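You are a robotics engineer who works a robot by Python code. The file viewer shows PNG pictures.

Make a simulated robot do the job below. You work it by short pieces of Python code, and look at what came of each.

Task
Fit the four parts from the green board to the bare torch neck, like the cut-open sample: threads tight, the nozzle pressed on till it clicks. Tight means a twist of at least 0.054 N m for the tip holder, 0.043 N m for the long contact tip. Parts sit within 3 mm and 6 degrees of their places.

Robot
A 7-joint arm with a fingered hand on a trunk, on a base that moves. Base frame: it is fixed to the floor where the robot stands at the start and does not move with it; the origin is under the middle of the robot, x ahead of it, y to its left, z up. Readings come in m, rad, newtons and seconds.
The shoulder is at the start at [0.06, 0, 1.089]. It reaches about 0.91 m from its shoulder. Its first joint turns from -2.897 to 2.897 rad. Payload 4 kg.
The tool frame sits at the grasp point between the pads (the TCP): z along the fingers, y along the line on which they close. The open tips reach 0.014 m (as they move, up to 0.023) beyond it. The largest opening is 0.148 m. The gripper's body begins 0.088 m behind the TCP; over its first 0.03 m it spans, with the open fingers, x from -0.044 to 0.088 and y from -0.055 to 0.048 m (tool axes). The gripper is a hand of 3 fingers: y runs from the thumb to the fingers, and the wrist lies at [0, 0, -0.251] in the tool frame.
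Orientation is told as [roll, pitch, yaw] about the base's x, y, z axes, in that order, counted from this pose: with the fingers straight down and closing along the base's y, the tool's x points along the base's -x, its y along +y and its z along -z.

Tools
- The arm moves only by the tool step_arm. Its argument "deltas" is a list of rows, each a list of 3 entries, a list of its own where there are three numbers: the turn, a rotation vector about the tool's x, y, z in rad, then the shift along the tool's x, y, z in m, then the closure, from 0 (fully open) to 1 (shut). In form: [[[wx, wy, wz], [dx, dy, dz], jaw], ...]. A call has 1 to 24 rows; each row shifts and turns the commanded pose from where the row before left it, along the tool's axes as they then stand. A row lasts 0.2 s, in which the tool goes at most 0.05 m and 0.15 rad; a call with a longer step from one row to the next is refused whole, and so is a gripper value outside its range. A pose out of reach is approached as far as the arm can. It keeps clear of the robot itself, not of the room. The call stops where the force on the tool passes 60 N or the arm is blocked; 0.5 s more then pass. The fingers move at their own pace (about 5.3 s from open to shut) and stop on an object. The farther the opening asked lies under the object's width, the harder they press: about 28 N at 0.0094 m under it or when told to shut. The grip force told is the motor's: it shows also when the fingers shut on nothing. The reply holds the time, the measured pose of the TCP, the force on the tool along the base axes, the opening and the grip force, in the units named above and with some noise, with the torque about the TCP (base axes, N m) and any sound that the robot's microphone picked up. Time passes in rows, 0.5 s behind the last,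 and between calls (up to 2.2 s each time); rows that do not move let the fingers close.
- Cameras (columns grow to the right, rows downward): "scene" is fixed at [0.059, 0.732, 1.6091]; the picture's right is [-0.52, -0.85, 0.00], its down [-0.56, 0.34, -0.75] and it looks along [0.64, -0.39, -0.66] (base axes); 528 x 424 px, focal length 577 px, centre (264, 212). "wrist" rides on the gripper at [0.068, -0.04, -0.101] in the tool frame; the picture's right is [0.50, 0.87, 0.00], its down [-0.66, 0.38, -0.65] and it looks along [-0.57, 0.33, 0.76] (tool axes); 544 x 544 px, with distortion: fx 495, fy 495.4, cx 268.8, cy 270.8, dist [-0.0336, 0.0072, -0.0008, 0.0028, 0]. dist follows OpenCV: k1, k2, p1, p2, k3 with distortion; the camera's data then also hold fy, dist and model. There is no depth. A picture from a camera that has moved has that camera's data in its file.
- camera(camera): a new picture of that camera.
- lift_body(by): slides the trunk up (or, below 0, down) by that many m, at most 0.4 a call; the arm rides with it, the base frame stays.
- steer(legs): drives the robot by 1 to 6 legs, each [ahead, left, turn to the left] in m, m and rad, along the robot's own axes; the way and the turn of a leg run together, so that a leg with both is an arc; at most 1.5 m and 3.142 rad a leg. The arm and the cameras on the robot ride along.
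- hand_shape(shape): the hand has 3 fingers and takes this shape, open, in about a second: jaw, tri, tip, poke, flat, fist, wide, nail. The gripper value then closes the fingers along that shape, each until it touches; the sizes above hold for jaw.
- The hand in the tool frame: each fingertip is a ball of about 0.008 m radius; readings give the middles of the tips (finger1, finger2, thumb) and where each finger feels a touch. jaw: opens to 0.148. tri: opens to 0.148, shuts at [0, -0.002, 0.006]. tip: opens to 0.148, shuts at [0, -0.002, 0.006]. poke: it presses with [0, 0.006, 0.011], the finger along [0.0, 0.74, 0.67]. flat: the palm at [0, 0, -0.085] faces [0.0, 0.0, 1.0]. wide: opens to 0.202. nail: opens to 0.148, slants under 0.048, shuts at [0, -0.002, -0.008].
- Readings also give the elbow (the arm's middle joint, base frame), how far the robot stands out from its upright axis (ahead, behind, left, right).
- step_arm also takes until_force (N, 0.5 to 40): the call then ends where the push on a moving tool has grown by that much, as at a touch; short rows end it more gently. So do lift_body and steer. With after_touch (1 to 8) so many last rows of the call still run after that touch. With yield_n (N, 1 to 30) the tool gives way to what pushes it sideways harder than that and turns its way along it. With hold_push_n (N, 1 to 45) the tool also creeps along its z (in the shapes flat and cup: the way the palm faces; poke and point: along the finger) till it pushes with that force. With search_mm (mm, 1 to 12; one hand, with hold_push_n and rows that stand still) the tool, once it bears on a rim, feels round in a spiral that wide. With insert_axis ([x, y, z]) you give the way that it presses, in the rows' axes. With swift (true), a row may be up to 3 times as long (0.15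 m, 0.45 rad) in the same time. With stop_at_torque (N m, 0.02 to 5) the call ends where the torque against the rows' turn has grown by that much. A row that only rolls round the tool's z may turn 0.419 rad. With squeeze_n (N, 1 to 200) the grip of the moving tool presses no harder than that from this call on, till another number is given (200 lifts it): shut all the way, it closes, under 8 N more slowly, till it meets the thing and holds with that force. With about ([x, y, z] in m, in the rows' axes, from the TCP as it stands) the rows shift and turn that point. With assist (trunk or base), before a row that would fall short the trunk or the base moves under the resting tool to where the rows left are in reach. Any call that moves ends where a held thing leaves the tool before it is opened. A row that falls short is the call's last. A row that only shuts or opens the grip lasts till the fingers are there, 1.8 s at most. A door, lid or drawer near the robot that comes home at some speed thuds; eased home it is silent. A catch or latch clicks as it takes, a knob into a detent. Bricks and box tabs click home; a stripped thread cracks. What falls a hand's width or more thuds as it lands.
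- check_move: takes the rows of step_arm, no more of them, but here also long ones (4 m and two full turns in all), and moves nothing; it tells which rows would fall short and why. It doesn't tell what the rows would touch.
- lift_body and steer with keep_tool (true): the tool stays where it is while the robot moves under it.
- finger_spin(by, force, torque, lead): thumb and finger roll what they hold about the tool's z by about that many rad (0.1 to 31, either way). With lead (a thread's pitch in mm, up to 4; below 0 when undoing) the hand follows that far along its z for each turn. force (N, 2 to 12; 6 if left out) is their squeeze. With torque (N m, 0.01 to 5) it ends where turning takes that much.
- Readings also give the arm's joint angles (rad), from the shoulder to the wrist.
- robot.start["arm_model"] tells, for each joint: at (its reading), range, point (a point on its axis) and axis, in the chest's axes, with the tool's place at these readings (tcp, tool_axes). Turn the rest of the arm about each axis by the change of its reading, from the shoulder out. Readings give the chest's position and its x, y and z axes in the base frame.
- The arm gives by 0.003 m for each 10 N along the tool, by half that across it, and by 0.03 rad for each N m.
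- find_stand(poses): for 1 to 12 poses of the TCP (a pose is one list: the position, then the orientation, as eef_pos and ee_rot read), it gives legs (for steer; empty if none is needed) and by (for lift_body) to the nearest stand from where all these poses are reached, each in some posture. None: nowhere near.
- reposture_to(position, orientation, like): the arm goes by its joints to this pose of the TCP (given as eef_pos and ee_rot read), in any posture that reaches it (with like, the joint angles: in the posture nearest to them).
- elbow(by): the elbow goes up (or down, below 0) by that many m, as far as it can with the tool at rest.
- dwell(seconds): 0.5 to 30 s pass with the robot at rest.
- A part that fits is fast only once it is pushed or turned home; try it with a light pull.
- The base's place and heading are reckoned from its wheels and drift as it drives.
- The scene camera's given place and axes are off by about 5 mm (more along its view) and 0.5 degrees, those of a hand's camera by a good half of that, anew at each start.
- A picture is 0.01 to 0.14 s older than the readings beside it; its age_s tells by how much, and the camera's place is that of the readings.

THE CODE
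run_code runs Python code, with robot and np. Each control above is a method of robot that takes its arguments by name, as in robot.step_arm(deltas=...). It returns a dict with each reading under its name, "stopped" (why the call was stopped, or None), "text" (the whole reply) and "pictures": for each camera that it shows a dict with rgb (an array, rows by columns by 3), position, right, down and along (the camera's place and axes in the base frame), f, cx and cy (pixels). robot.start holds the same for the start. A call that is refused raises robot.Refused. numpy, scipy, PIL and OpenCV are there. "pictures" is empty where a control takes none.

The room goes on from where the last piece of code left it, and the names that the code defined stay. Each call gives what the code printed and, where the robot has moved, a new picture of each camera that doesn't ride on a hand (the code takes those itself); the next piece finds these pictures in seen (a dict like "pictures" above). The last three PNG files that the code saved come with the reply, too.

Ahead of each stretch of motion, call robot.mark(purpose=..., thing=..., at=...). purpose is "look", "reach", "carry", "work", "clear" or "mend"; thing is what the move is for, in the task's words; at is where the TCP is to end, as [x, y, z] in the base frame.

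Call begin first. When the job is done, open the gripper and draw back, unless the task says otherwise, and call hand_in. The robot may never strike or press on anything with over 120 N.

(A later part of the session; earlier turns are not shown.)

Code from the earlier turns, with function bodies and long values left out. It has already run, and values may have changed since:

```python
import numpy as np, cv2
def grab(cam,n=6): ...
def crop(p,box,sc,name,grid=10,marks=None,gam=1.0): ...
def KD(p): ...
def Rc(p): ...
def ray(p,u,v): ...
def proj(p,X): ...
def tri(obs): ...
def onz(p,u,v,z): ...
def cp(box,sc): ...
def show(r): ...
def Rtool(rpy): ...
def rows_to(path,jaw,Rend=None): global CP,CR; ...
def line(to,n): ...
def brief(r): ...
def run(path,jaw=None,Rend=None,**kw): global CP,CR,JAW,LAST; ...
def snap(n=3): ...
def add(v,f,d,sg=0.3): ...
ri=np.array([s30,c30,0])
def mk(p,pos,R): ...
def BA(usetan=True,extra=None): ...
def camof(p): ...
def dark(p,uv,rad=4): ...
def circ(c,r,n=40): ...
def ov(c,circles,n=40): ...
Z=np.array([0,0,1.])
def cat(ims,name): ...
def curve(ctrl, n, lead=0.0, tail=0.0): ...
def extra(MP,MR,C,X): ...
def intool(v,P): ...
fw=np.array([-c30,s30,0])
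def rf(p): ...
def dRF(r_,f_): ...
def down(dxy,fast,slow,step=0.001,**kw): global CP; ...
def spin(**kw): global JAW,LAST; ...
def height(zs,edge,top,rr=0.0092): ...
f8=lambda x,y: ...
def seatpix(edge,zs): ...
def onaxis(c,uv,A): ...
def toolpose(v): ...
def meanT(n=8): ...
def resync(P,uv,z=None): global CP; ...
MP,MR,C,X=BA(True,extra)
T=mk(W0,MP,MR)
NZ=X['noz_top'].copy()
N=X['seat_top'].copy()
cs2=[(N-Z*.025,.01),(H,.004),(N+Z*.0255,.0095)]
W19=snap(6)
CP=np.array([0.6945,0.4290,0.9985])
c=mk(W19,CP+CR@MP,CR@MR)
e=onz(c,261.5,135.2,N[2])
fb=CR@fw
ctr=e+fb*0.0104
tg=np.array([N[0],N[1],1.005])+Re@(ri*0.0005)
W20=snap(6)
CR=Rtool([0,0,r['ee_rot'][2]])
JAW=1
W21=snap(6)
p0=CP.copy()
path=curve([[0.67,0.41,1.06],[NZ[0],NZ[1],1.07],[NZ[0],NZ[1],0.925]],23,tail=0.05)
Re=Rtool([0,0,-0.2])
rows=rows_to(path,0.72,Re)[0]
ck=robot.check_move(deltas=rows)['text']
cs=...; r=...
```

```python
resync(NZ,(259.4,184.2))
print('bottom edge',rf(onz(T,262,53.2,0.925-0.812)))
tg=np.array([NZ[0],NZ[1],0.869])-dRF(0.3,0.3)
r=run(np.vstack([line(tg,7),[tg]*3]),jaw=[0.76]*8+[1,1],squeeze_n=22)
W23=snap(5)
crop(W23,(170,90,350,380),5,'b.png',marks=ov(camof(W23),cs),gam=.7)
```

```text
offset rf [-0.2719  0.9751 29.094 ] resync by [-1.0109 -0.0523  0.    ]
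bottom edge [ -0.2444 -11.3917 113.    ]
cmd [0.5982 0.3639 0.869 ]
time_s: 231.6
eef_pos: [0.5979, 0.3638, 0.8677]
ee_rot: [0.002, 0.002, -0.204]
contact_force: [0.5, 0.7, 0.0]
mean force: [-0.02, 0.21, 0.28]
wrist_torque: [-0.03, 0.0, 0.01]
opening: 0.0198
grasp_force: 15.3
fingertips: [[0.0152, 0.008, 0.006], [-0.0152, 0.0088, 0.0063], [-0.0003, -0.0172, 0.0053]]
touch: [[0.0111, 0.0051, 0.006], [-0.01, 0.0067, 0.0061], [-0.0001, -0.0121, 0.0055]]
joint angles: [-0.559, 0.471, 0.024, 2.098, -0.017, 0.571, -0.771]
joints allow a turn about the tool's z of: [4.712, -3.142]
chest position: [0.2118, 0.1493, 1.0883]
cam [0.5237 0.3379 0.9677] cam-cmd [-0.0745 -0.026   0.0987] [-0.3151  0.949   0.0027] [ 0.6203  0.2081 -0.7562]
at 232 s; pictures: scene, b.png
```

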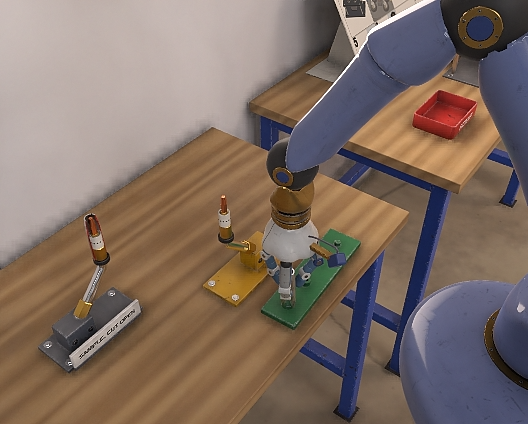

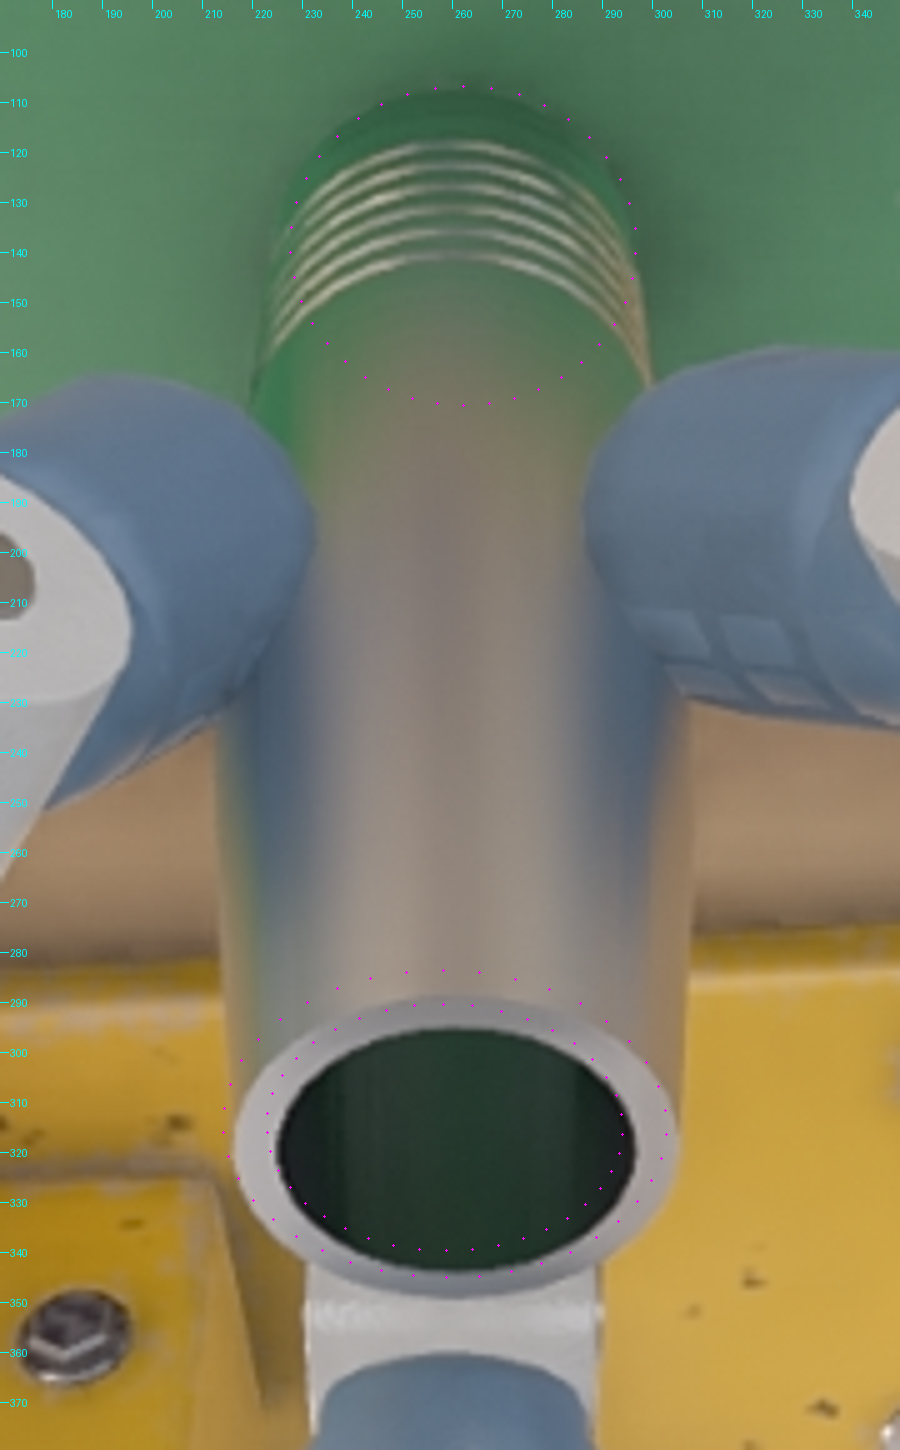

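```python
robot.mark(purpose='carry',thing='nozzle',at=[N[0],N[1],1.0])
path=curve([[CP[0],CP[1],1.10],[0.645,0.395,1.125],[N[0],N[1],1.089]],20,lead=0.05)
print(np.c_[np.linalg.norm(path[:,:2]-N[:2],axis=1),path[:,2]][8:])
ck=robot.check_move(deltas=rows_to(path,1)[0])['text'];print(ck)
cs2=[(N-Z*.025,.01),(N,.0092),(N+Z*.0255,.0095),(N-Z*.032,.0135)]
if 'every row' in ck:
    r=run(path)
    W24=snap(8);cat([crop(W24,(210,0,310,180),7,None,marks=ov(camof(W24),cs2),gam=.8),crop(W24,(210,190,310,370),7,None,gam=.8)],'b.png')
    S3=grab('scene',8);crop(S3,(195,130,255,245),10,'a.png',marks=ov(C['S'],cs2+[(N+Z*(1.088-.056-N[2]),.012),(N+Z*(1.088+.028-N[2]),.0097)]))
```

```text
[[0.1114 1.0004]
 [0.1072 1.0244]
 [0.1008 1.0479]
 [0.0914 1.0698]
 [0.0782 1.088 ]
 [0.0611 1.0997]
 [0.0429 1.1031]
 [0.0272 1.1009]
 [0.0151 1.0968]
 [0.0067 1.0927]
 [0.0017 1.09  ]
 [0.     1.089 ]]
every row is in reach
fingertips at the last pose, as now bent (base frame): [[0.682, 0.439, 1.084], [0.711, 0.434, 1.084], [0.691, 0.412, 1.085]]
cmd [0.6948 0.4286 1.089 ]
time_s: 236.0
eef_pos: [0.6952, 0.4289, 1.0883]
ee_rot: [0.0, 0.002, -0.204]
contact_force: [0.0, -0.2, 0.3]
wrist_torque: [0.02, 0.02, 0.01]
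opening: 0.0199
grasp_force: 22.0
fingertips: [[0.0152, 0.008, 0.006], [-0.0143, 0.009, 0.0045], [0.0, -0.0149, 0.0047]]
touch: [[0.0116, 0.0069, 0.0059], [-0.0112, 0.0062, 0.0042], [0.0001, -0.012, 0.0052]]
joint angles: [-0.541, 0.466, 0.059, 1.318, -0.026, 1.358, -0.766]
joints allow a turn about the tool's z of: [4.363, -2.443]
chest position: [0.2119, 0.1493, 1.0883]
cam [0.6212 0.4037 1.1902] cam-cmd [-0.0736 -0.0249  0.1012] [-0.3137  0.9495  0.0006] [ 0.6205  0.2055 -0.7568]
at 236 s; pictures: scene, b.png, a.png
```

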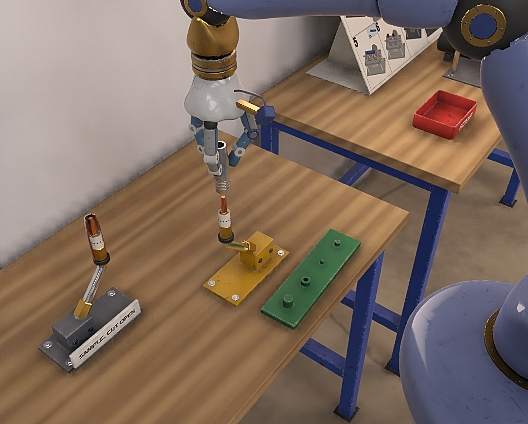

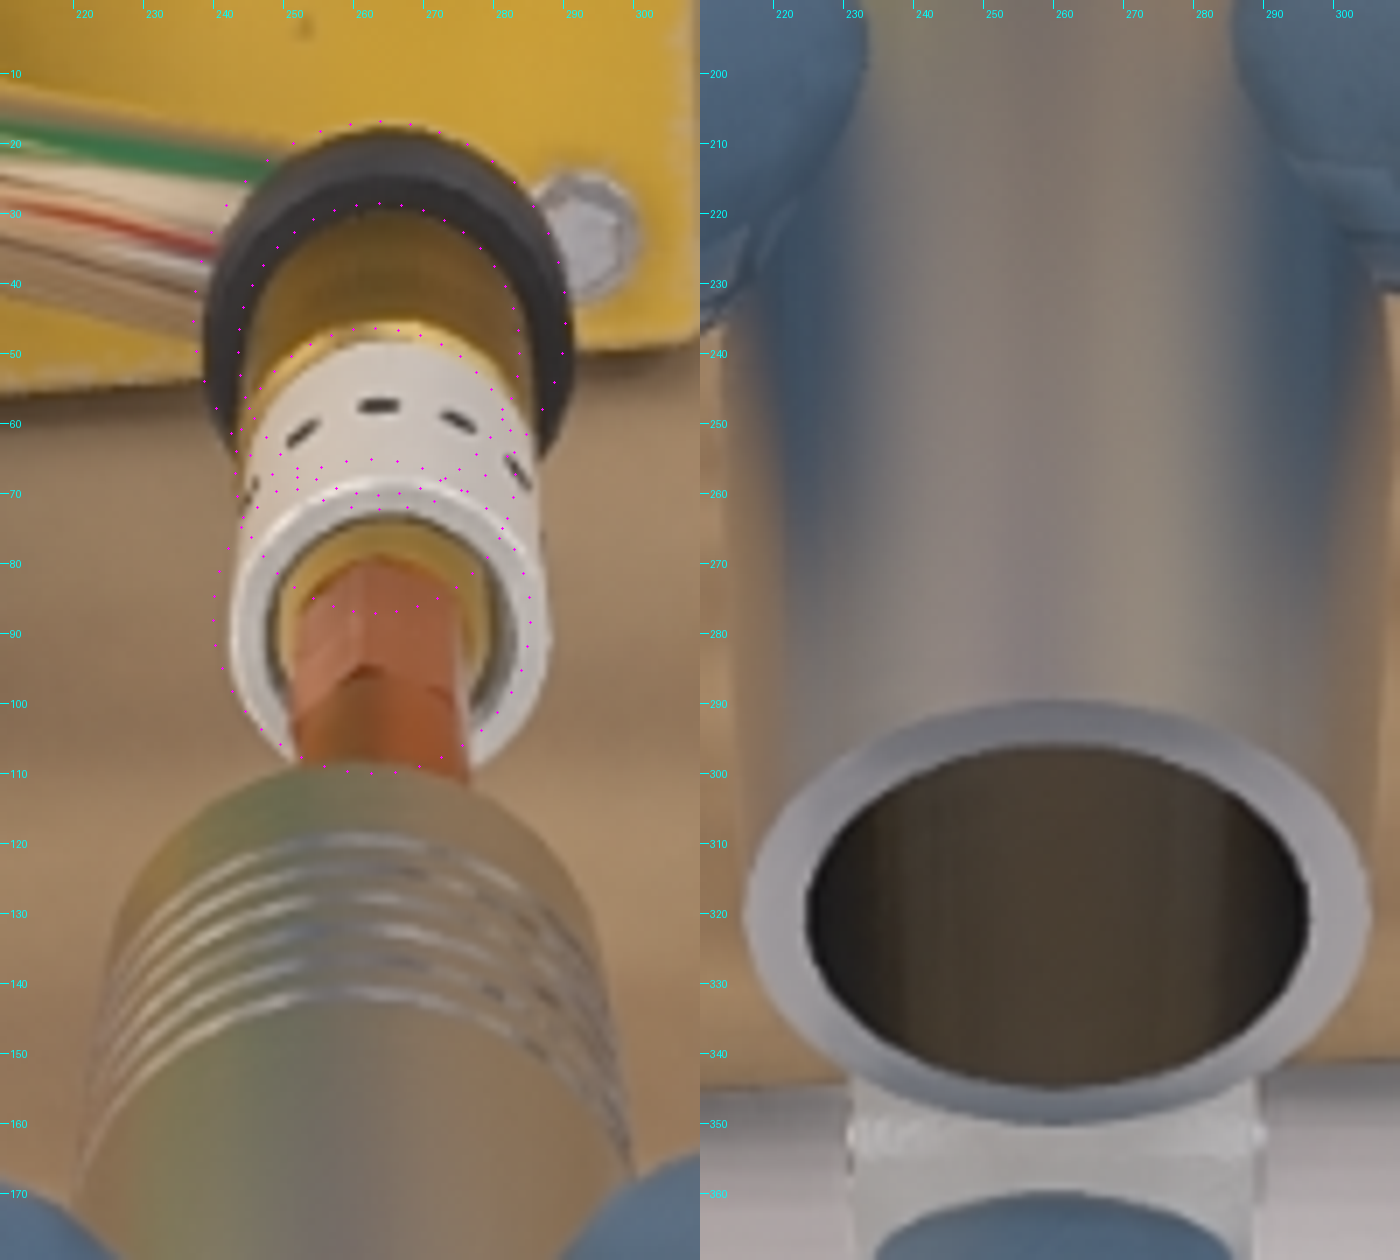

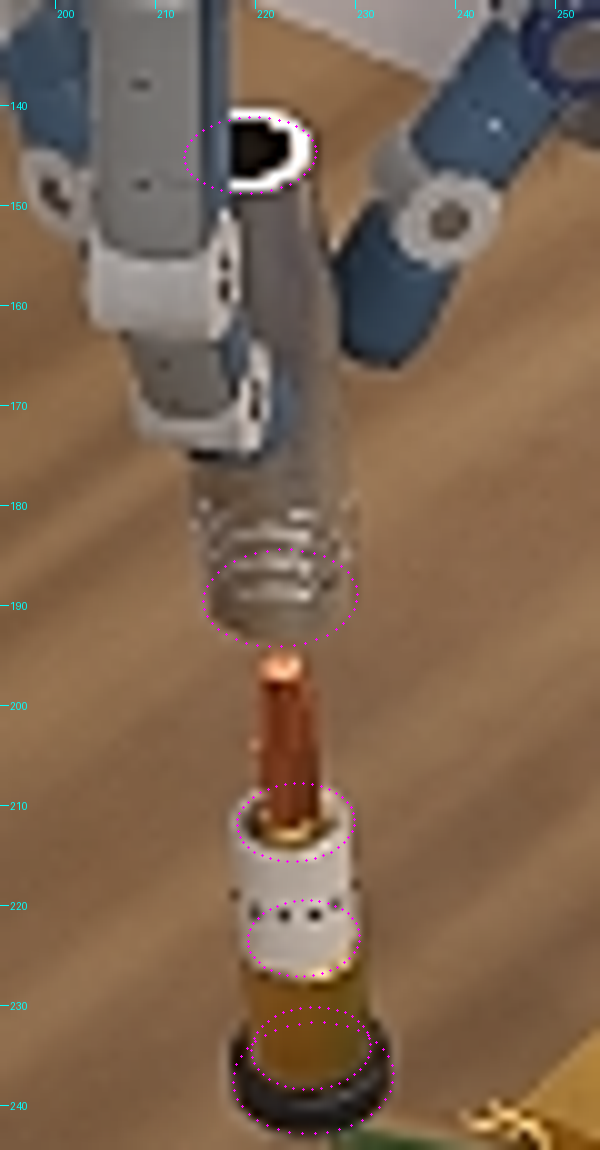

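```python
CP[2]=1.0887
a=rf(onz(T,265,29.3,CP[2]-N[2]+.025)+fw*.01);d_=rf(onz(T,265.4,90.6,CP[2]-N[2]-.0255))
t_=rf(onz(T,260.6,321.7,-0.028));b_=rf(onz(T,259.8,108.3,0.056)+fw*0.0122)
print('neck',a,'diffuser',d_,'top',t_,'bottom',b_)
dd=(a+d_)/2-b_;print(dd)
if np.abs(dd[:2]).max()<2.5:
    r=run(line(CP+dRF(dd[0],dd[1])-Z*0.0437,7))
    W25=snap(8);crop(W25,(210,20,310,180),8,'b.png',marks=ov(camof(W25),cs2),gam=.8)
```

```text
neck [  0.7432   0.2735 154.1512] diffuser [  1.1694   0.8858 103.6512] top [  0.7707   0.8929 -28.    ] bottom [-0.3542  0.5762 56.    ]
[ 1.3105  0.0035 72.9012]
cmd [0.6944 0.4298 1.045 ]
time_s: 237.7
eef_pos: [0.6954, 0.4313, 1.0455]
ee_rot: [0.002, 0.002, -0.204]
contact_force: [-0.1, -0.3, -1.2]
wrist_torque: [0.0, 0.01, 0.01]
opening: 0.0199
grasp_force: 21.8
fingertips: [[0.0152, 0.008, 0.006], [-0.0143, 0.009, 0.0045], [0.0, -0.0149, 0.0047]]
touch: [[0.0105, 0.0061, 0.0052], [-0.0106, 0.0075, 0.0051], [-0.0002, -0.0124, 0.0054]]
joint angles: [-0.541, 0.492, 0.063, 1.414, -0.03, 1.236, -0.759]
joints allow a turn about the tool's z of: [4.363, -2.443]
chest position: [0.2118, 0.1493, 1.0883]
cam [0.6202 0.404  1.146 ] cam-cmd [-0.0742 -0.0258  0.101 ] [-0.3125  0.95    0.0021] [ 0.6197  0.2055 -0.7575]
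at 238 s; pictures: scene, b.png
```

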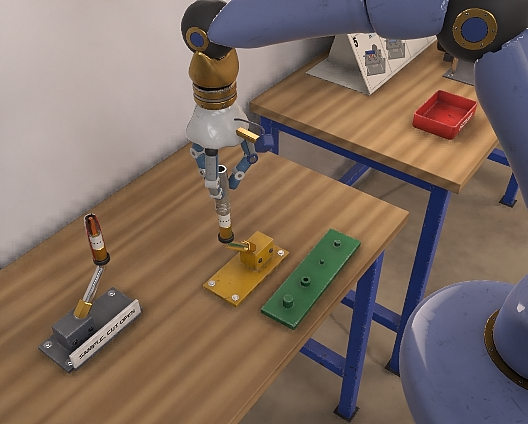

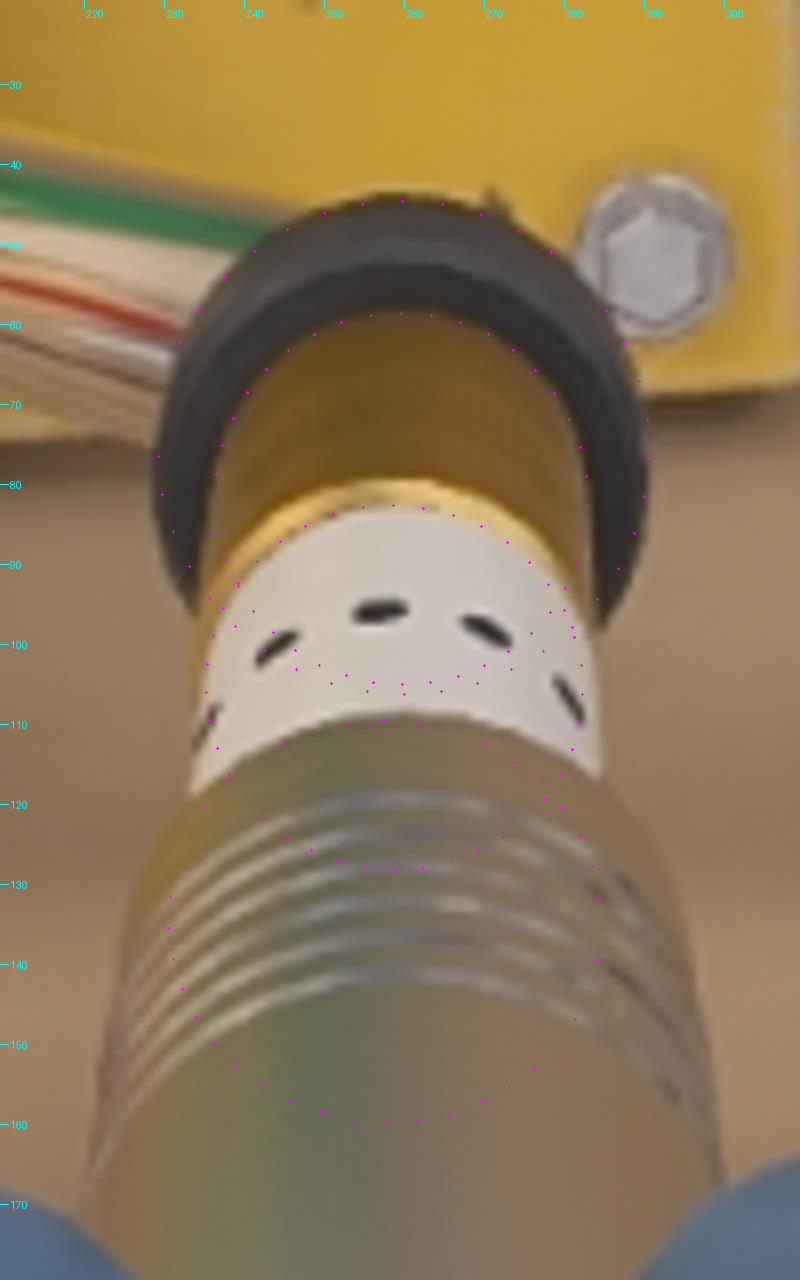

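```python
a=rf(onz(T,259.2,58.2,CP[2]-N[2]+.025)+fw*.01);print(a)
p0=CP.copy();dxy=dRF(-0.7,-0.3)
zs=np.linspace(0,56,24)[1:]
path=np.array([p0+dxy*min(1,(i+1)/2)+dRF(-0.5,-0.3)*z/56-Z*z/1000 for i,z in enumerate(zs)])
r=run(path,until_force=5)
if r['stopped']: CP[2]=r['eef_pos'][2]
W26=snap(6);cat([crop(W26,(210,50,310,200),7,None,marks=ov(camof(W26),cs2[:1]),gam=.8),crop(W26,(210,220,310,370),7,None,gam=.8)],'b.png')
```

```text
[ -1.3936  -0.1809 110.4512]
cmd [0.6942 0.4285 0.989 ]
time_s: 242.1
eef_pos: [0.6954, 0.4302, 1.0037]
ee_rot: [0.0, 0.002, -0.204]
contact_force: [0.6, -0.3, -3.1]
wrist_torque: [-0.01, 0.0, -0.01]
opening: 0.0199
grasp_force: 21.9
fingertips: [[0.0152, 0.008, 0.006], [-0.0143, 0.009, 0.0045], [0.0009, -0.017, 0.0045]]
touch: [[0.0117, 0.007, 0.0061], [-0.0105, 0.0075, 0.0054], [0.001, -0.0117, 0.0058]]
joint angles: [-0.536, 0.527, 0.066, 1.491, -0.035, 1.127, -0.757]
joints allow a turn about the tool's z of: [4.538, -2.967]
chest position: [0.2119, 0.1494, 1.0882]
stopped in row 19: the force on the tool changed by as much as was asked; the commanded pose now lies on the row's line, as far along as the tool got
cam [0.6195 0.4046 1.1049] cam-cmd [-0.0747 -0.0239  0.1012] [-0.3135  0.9496  0.0012] [ 0.6187  0.2052 -0.7583]
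at 242 s; pictures: scene, b.png
```

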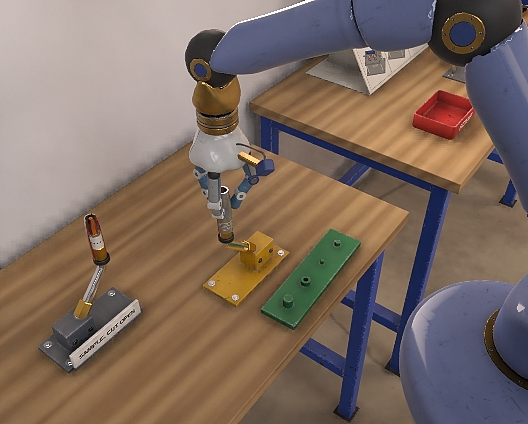

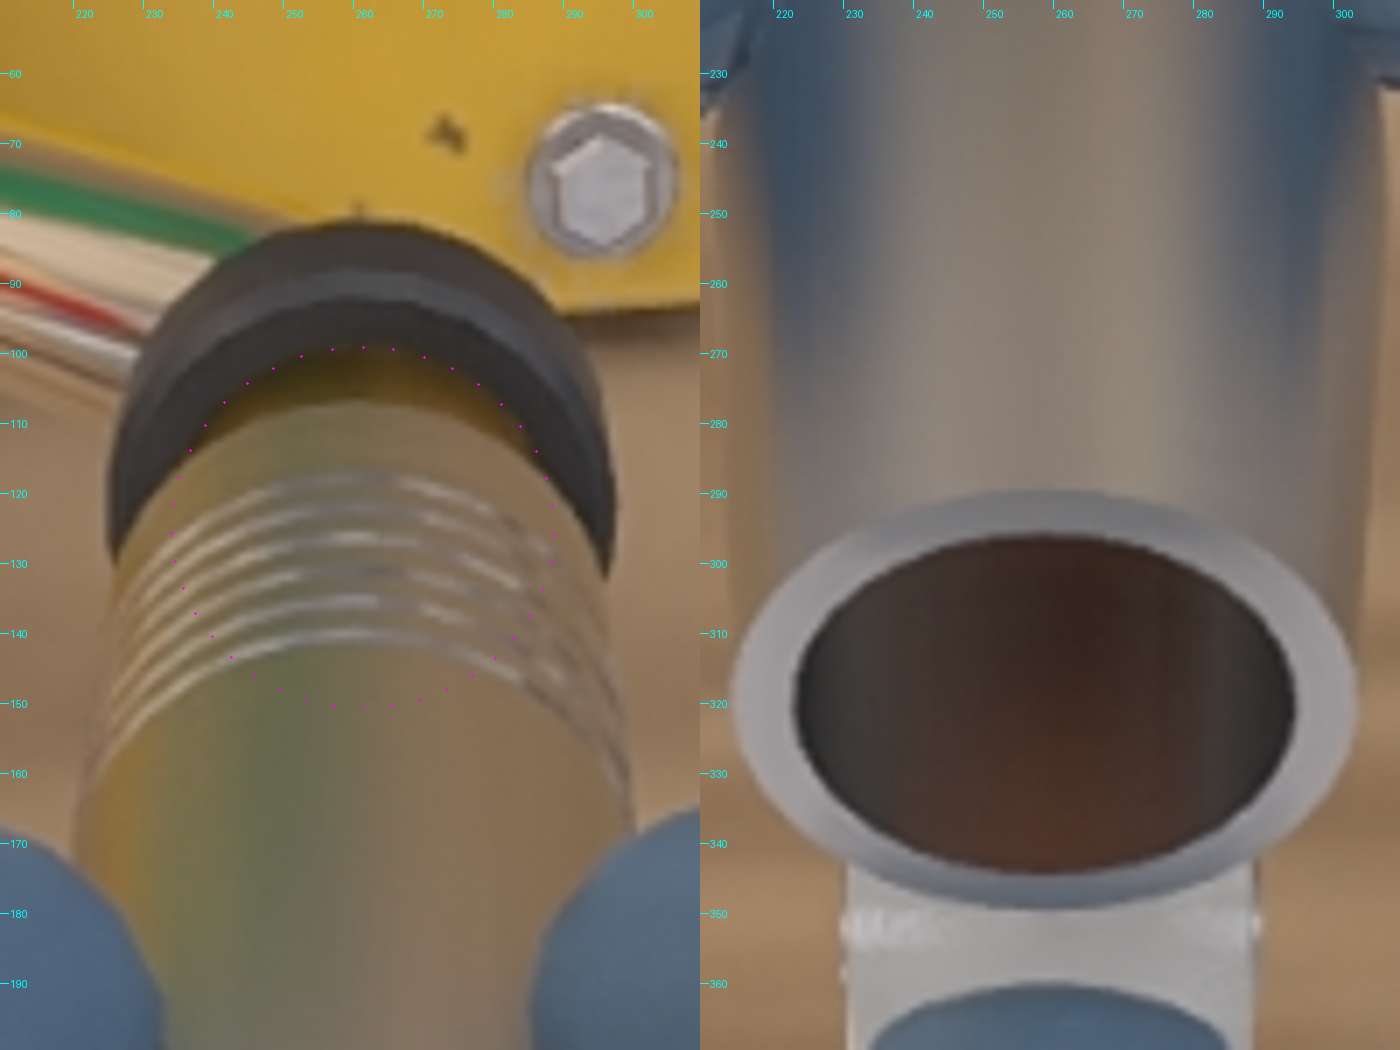

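```python
robot.mark(purpose='work',thing='nozzle',at=[N[0],N[1],0.990])
path=np.array([CP-Z*0.001*(i+1) for i in range(23)])
r=run(path,until_force=28,squeeze_n=28)
CP[2]=r['eef_pos'][2]
W27=snap(6);cat([crop(W27,(210,50,310,200),7,None,marks=ov(camof(W27),cs2[:1]),gam=.8),crop(W27,(210,220,310,370),7,None,gam=.8)],'b.png')
```

```text
cmd [0.6942 0.4285 0.9807]
time_s: 247.2
eef_pos: [0.6926, 0.4286, 0.9897]
ee_rot: [0.006, -0.001, -0.205]
contact_force: [-0.3, -1.0, 15.1]
wrist_torque: [-0.01, 0.04, -0.01]
opening: 0.0202
grasp_force: 28.0
fingertips: [[0.0153, 0.0088, 0.0051], [-0.0145, 0.0095, 0.0055], [-0.0005, -0.0163, 0.005]]
touch: [[0.0109, 0.0053, 0.0048], [-0.0096, 0.007, 0.0047], [-0.0006, -0.0126, 0.0044]]
joint angles: [-0.536, 0.541, 0.066, 1.517, -0.037, 1.08, -0.756]
joints allow a turn about the tool's z of: [4.538, -2.967]
chest position: [0.2103, 0.1491, 1.0894]
heard: snap
cam [0.6202 0.4024 1.0908] cam-cmd [-0.074  -0.0261  0.1011] [-0.3149  0.9492  0.0027] [ 0.6236  0.209  -0.7534]
at 247 s; pictures: scene, b.png
```

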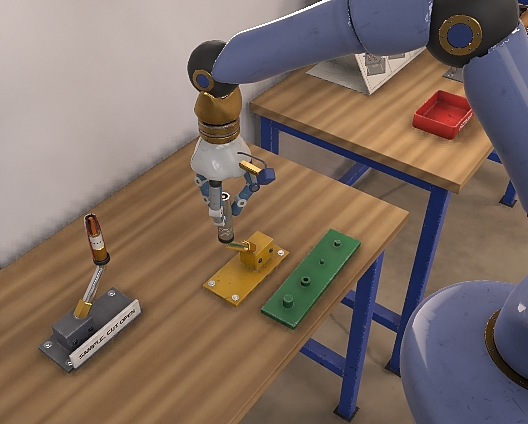

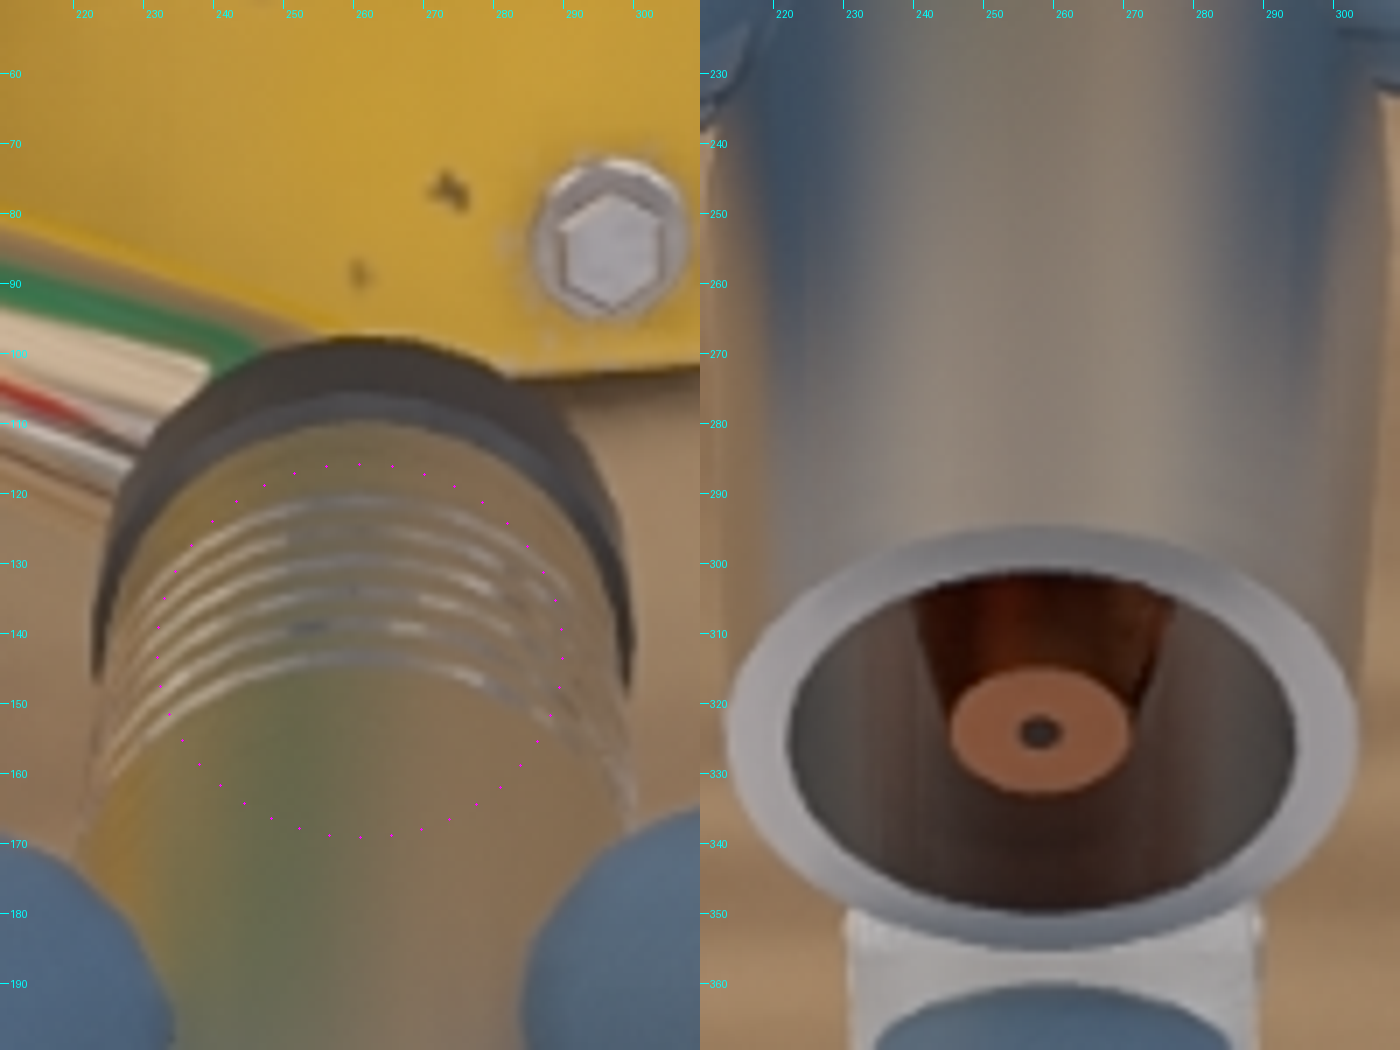

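```python
CP[2]=0.9807
robot.mark(purpose='work',thing='nozzle',at=[N[0],N[1],0.991])
tg=CP+Z*0.0115
r=run(np.vstack([line(tg,6),[tg]*3]))
W28=snap(6);cat([crop(W28,(210,50,310,200),7,None,gam=.8),crop(W28,(210,220,310,370),7,None,gam=.8)],'b.png')
```

```text
cmd [0.6942 0.4285 0.9922]
time_s: 249.5
eef_pos: [0.695, 0.4299, 0.9912]
ee_rot: [0.0, 0.002, -0.203]
contact_force: [-2.8, -0.8, -9.0]
mean force: [-1.36, -1.81, -7.94]
wrist_torque: [-0.03, 0.01, -0.03]
opening: 0.0197
grasp_force: 28.0
fingertips: [[0.0153, 0.0088, 0.0051], [-0.0153, 0.0081, 0.0047], [0.0002, -0.017, 0.0052]]
touch: [[0.0109, 0.0049, 0.0047], [-0.01, 0.0061, 0.0047], [0.0005, -0.0117, 0.0048]]
joint angles: [-0.536, 0.539, 0.068, 1.51, -0.037, 1.094, -0.754]
joints allow a turn about the tool's z of: [4.538, -2.967]
chest position: [0.2116, 0.1494, 1.0886]
cam [0.62   0.4037 1.0928] cam-cmd [-0.0742 -0.0248  0.1006] [-0.3143  0.9493 -0.0001] [ 0.6197  0.2051 -0.7575]
at 250 s; pictures: scene, b.png
```

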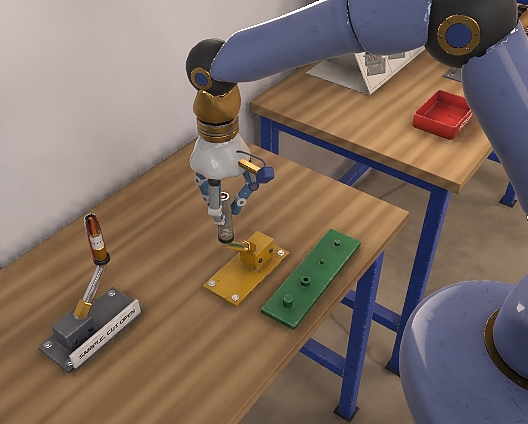

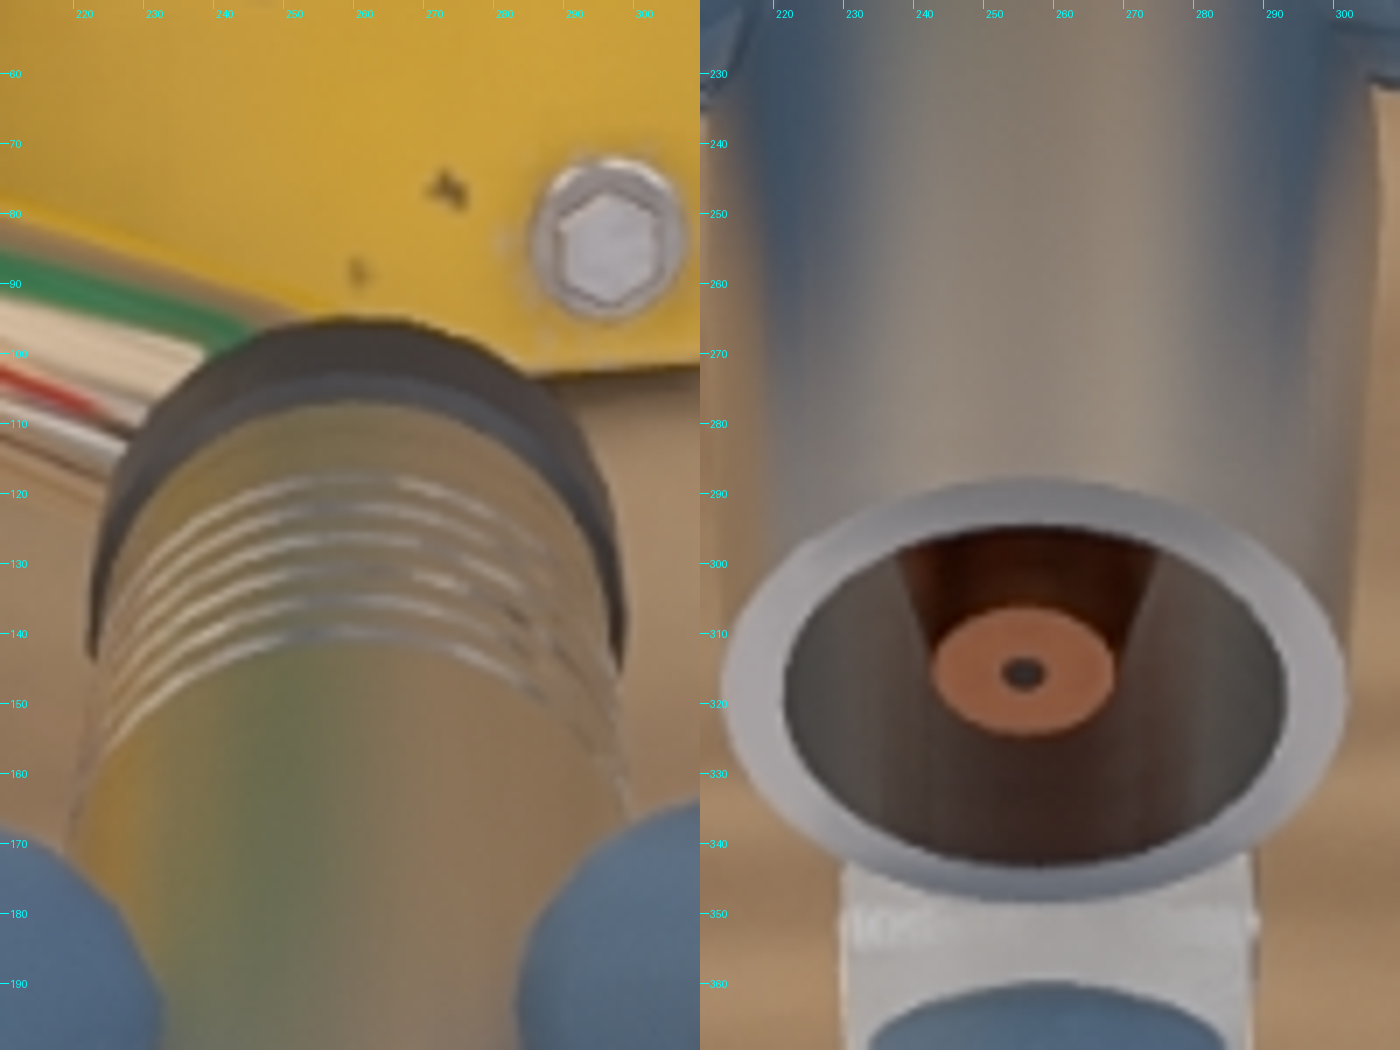

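```python
end=[0.62,0.35,1.12]
robot.mark(purpose='clear',thing='nozzle',at=end)
p0=CP-Z*0.002
path=np.vstack([[p0],[p0],curve([[CP[0],CP[1],1.11],end],14,lead=0.06)])
r=run(path,jaw=[0.68,0.68]+[0.3]*14)
W29=snap(6);crop(W29,(0,0,544,544),2,'a.png',grid=0)
S4=grab('scene',8);crop(S4,(30,180,380,380),4,'b.png',grid=0)
cs3=[(N-Z*.025,.0122),(N+Z*.059,.0097)]
crop(S4,(205,185,245,250),14,'c.png',marks=ov(C['S'],cs3))
```

```text
cmd [0.62 0.35 1.12]
time_s: 253.1
eef_pos: [0.6199, 0.3507, 1.1198]
ee_rot: [0.005, 0.0, -0.204]
contact_force: [0.1, -0.6, 0.2]
wrist_torque: [0.02, -0.01, 0.01]
opening: 0.1022
grasp_force: 0.1
fingertips: [[0.0519, 0.0305, 0.0061], [-0.0524, 0.0296, 0.0064], [-0.0002, -0.0599, 0.0059]]
joint angles: [-0.459, 0.133, 0.07, 1.691, -0.007, 1.316, -0.834]
joints allow a turn about the tool's z of: [3.84, -2.094]
chest position: [0.2112, 0.1492, 1.0886]
cam [0.5456 0.3262 1.2214] cam-cmd [-0.0744 -0.0238  0.1014] [-0.3128  0.9498  0.0041] [ 0.6209  0.2076 -0.7559]
at 253 s; pictures: scene, a.png, b.png, c.png
```

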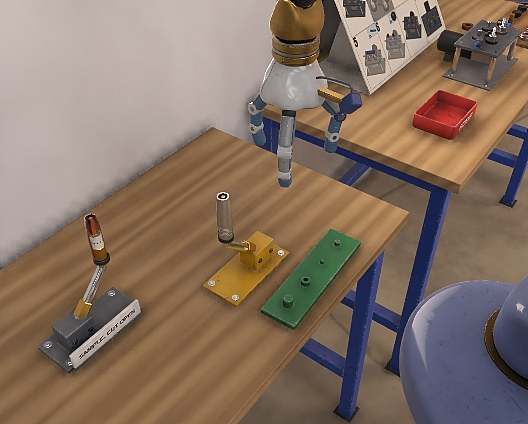

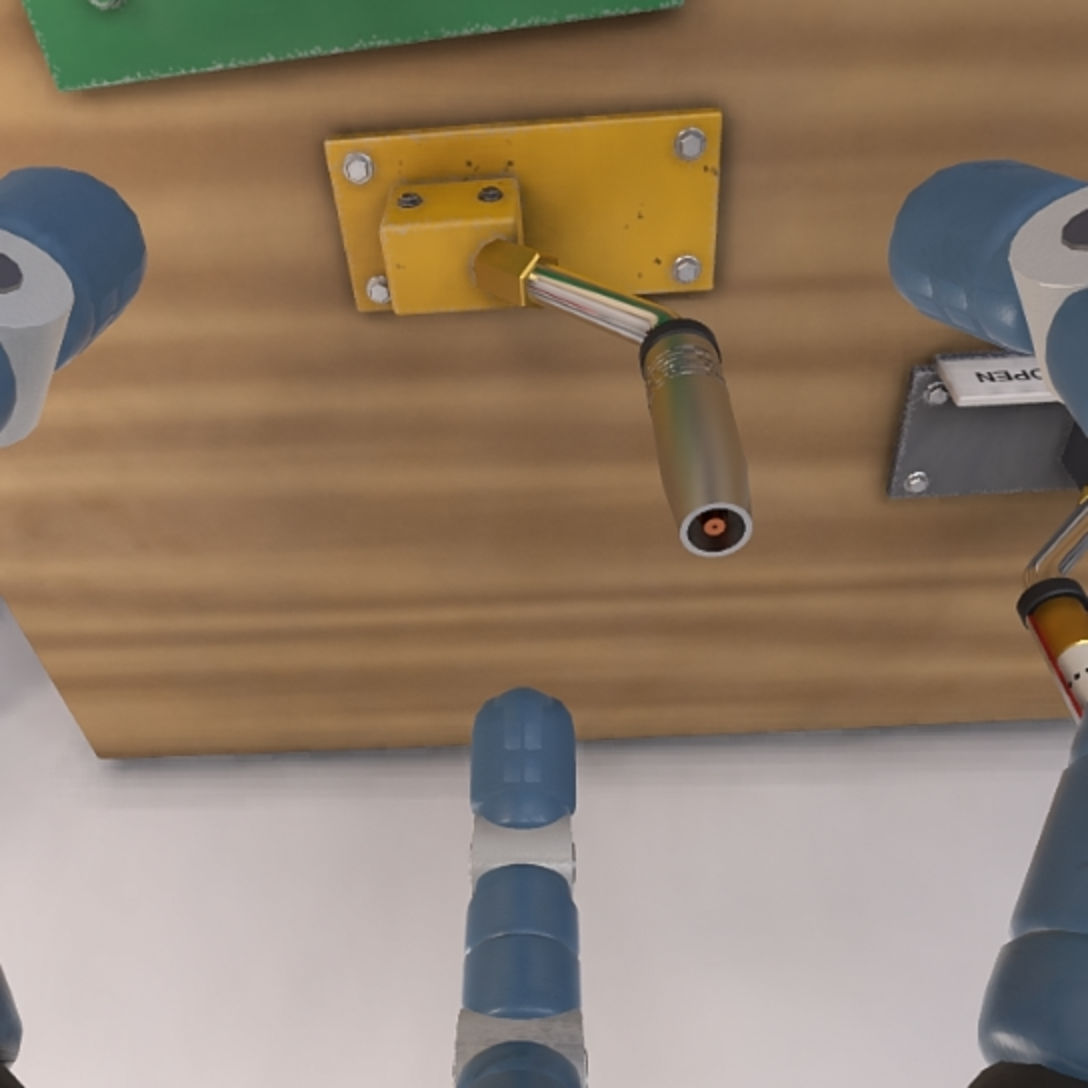

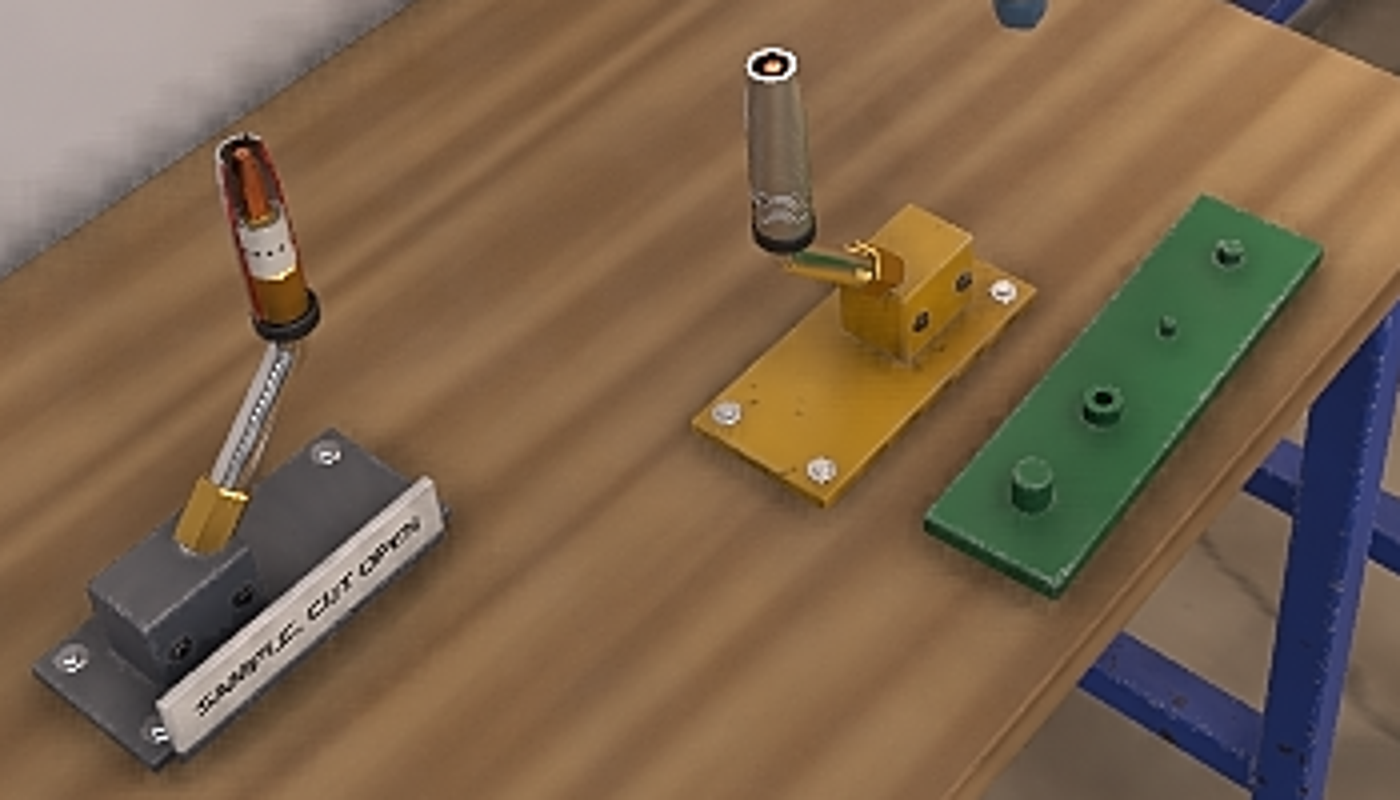

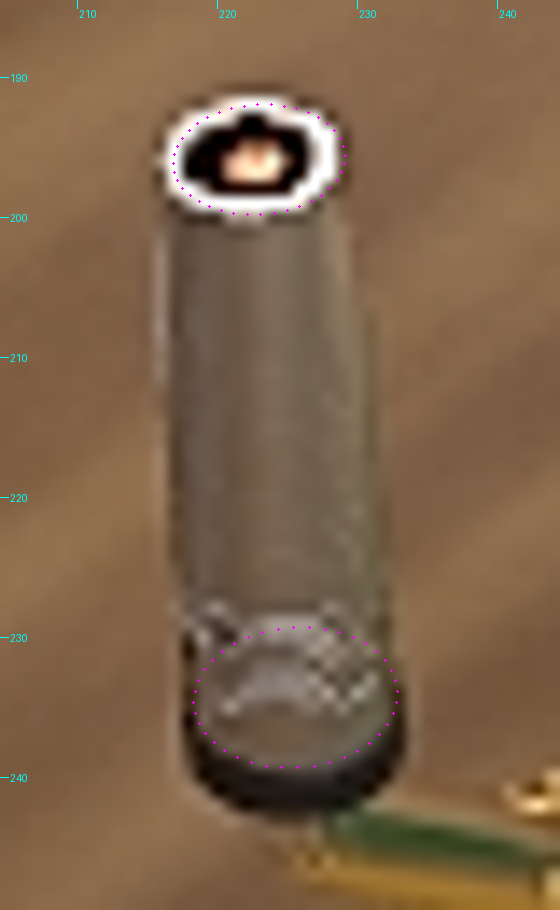

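Request:
hand_in()

```text
Handed in.
```

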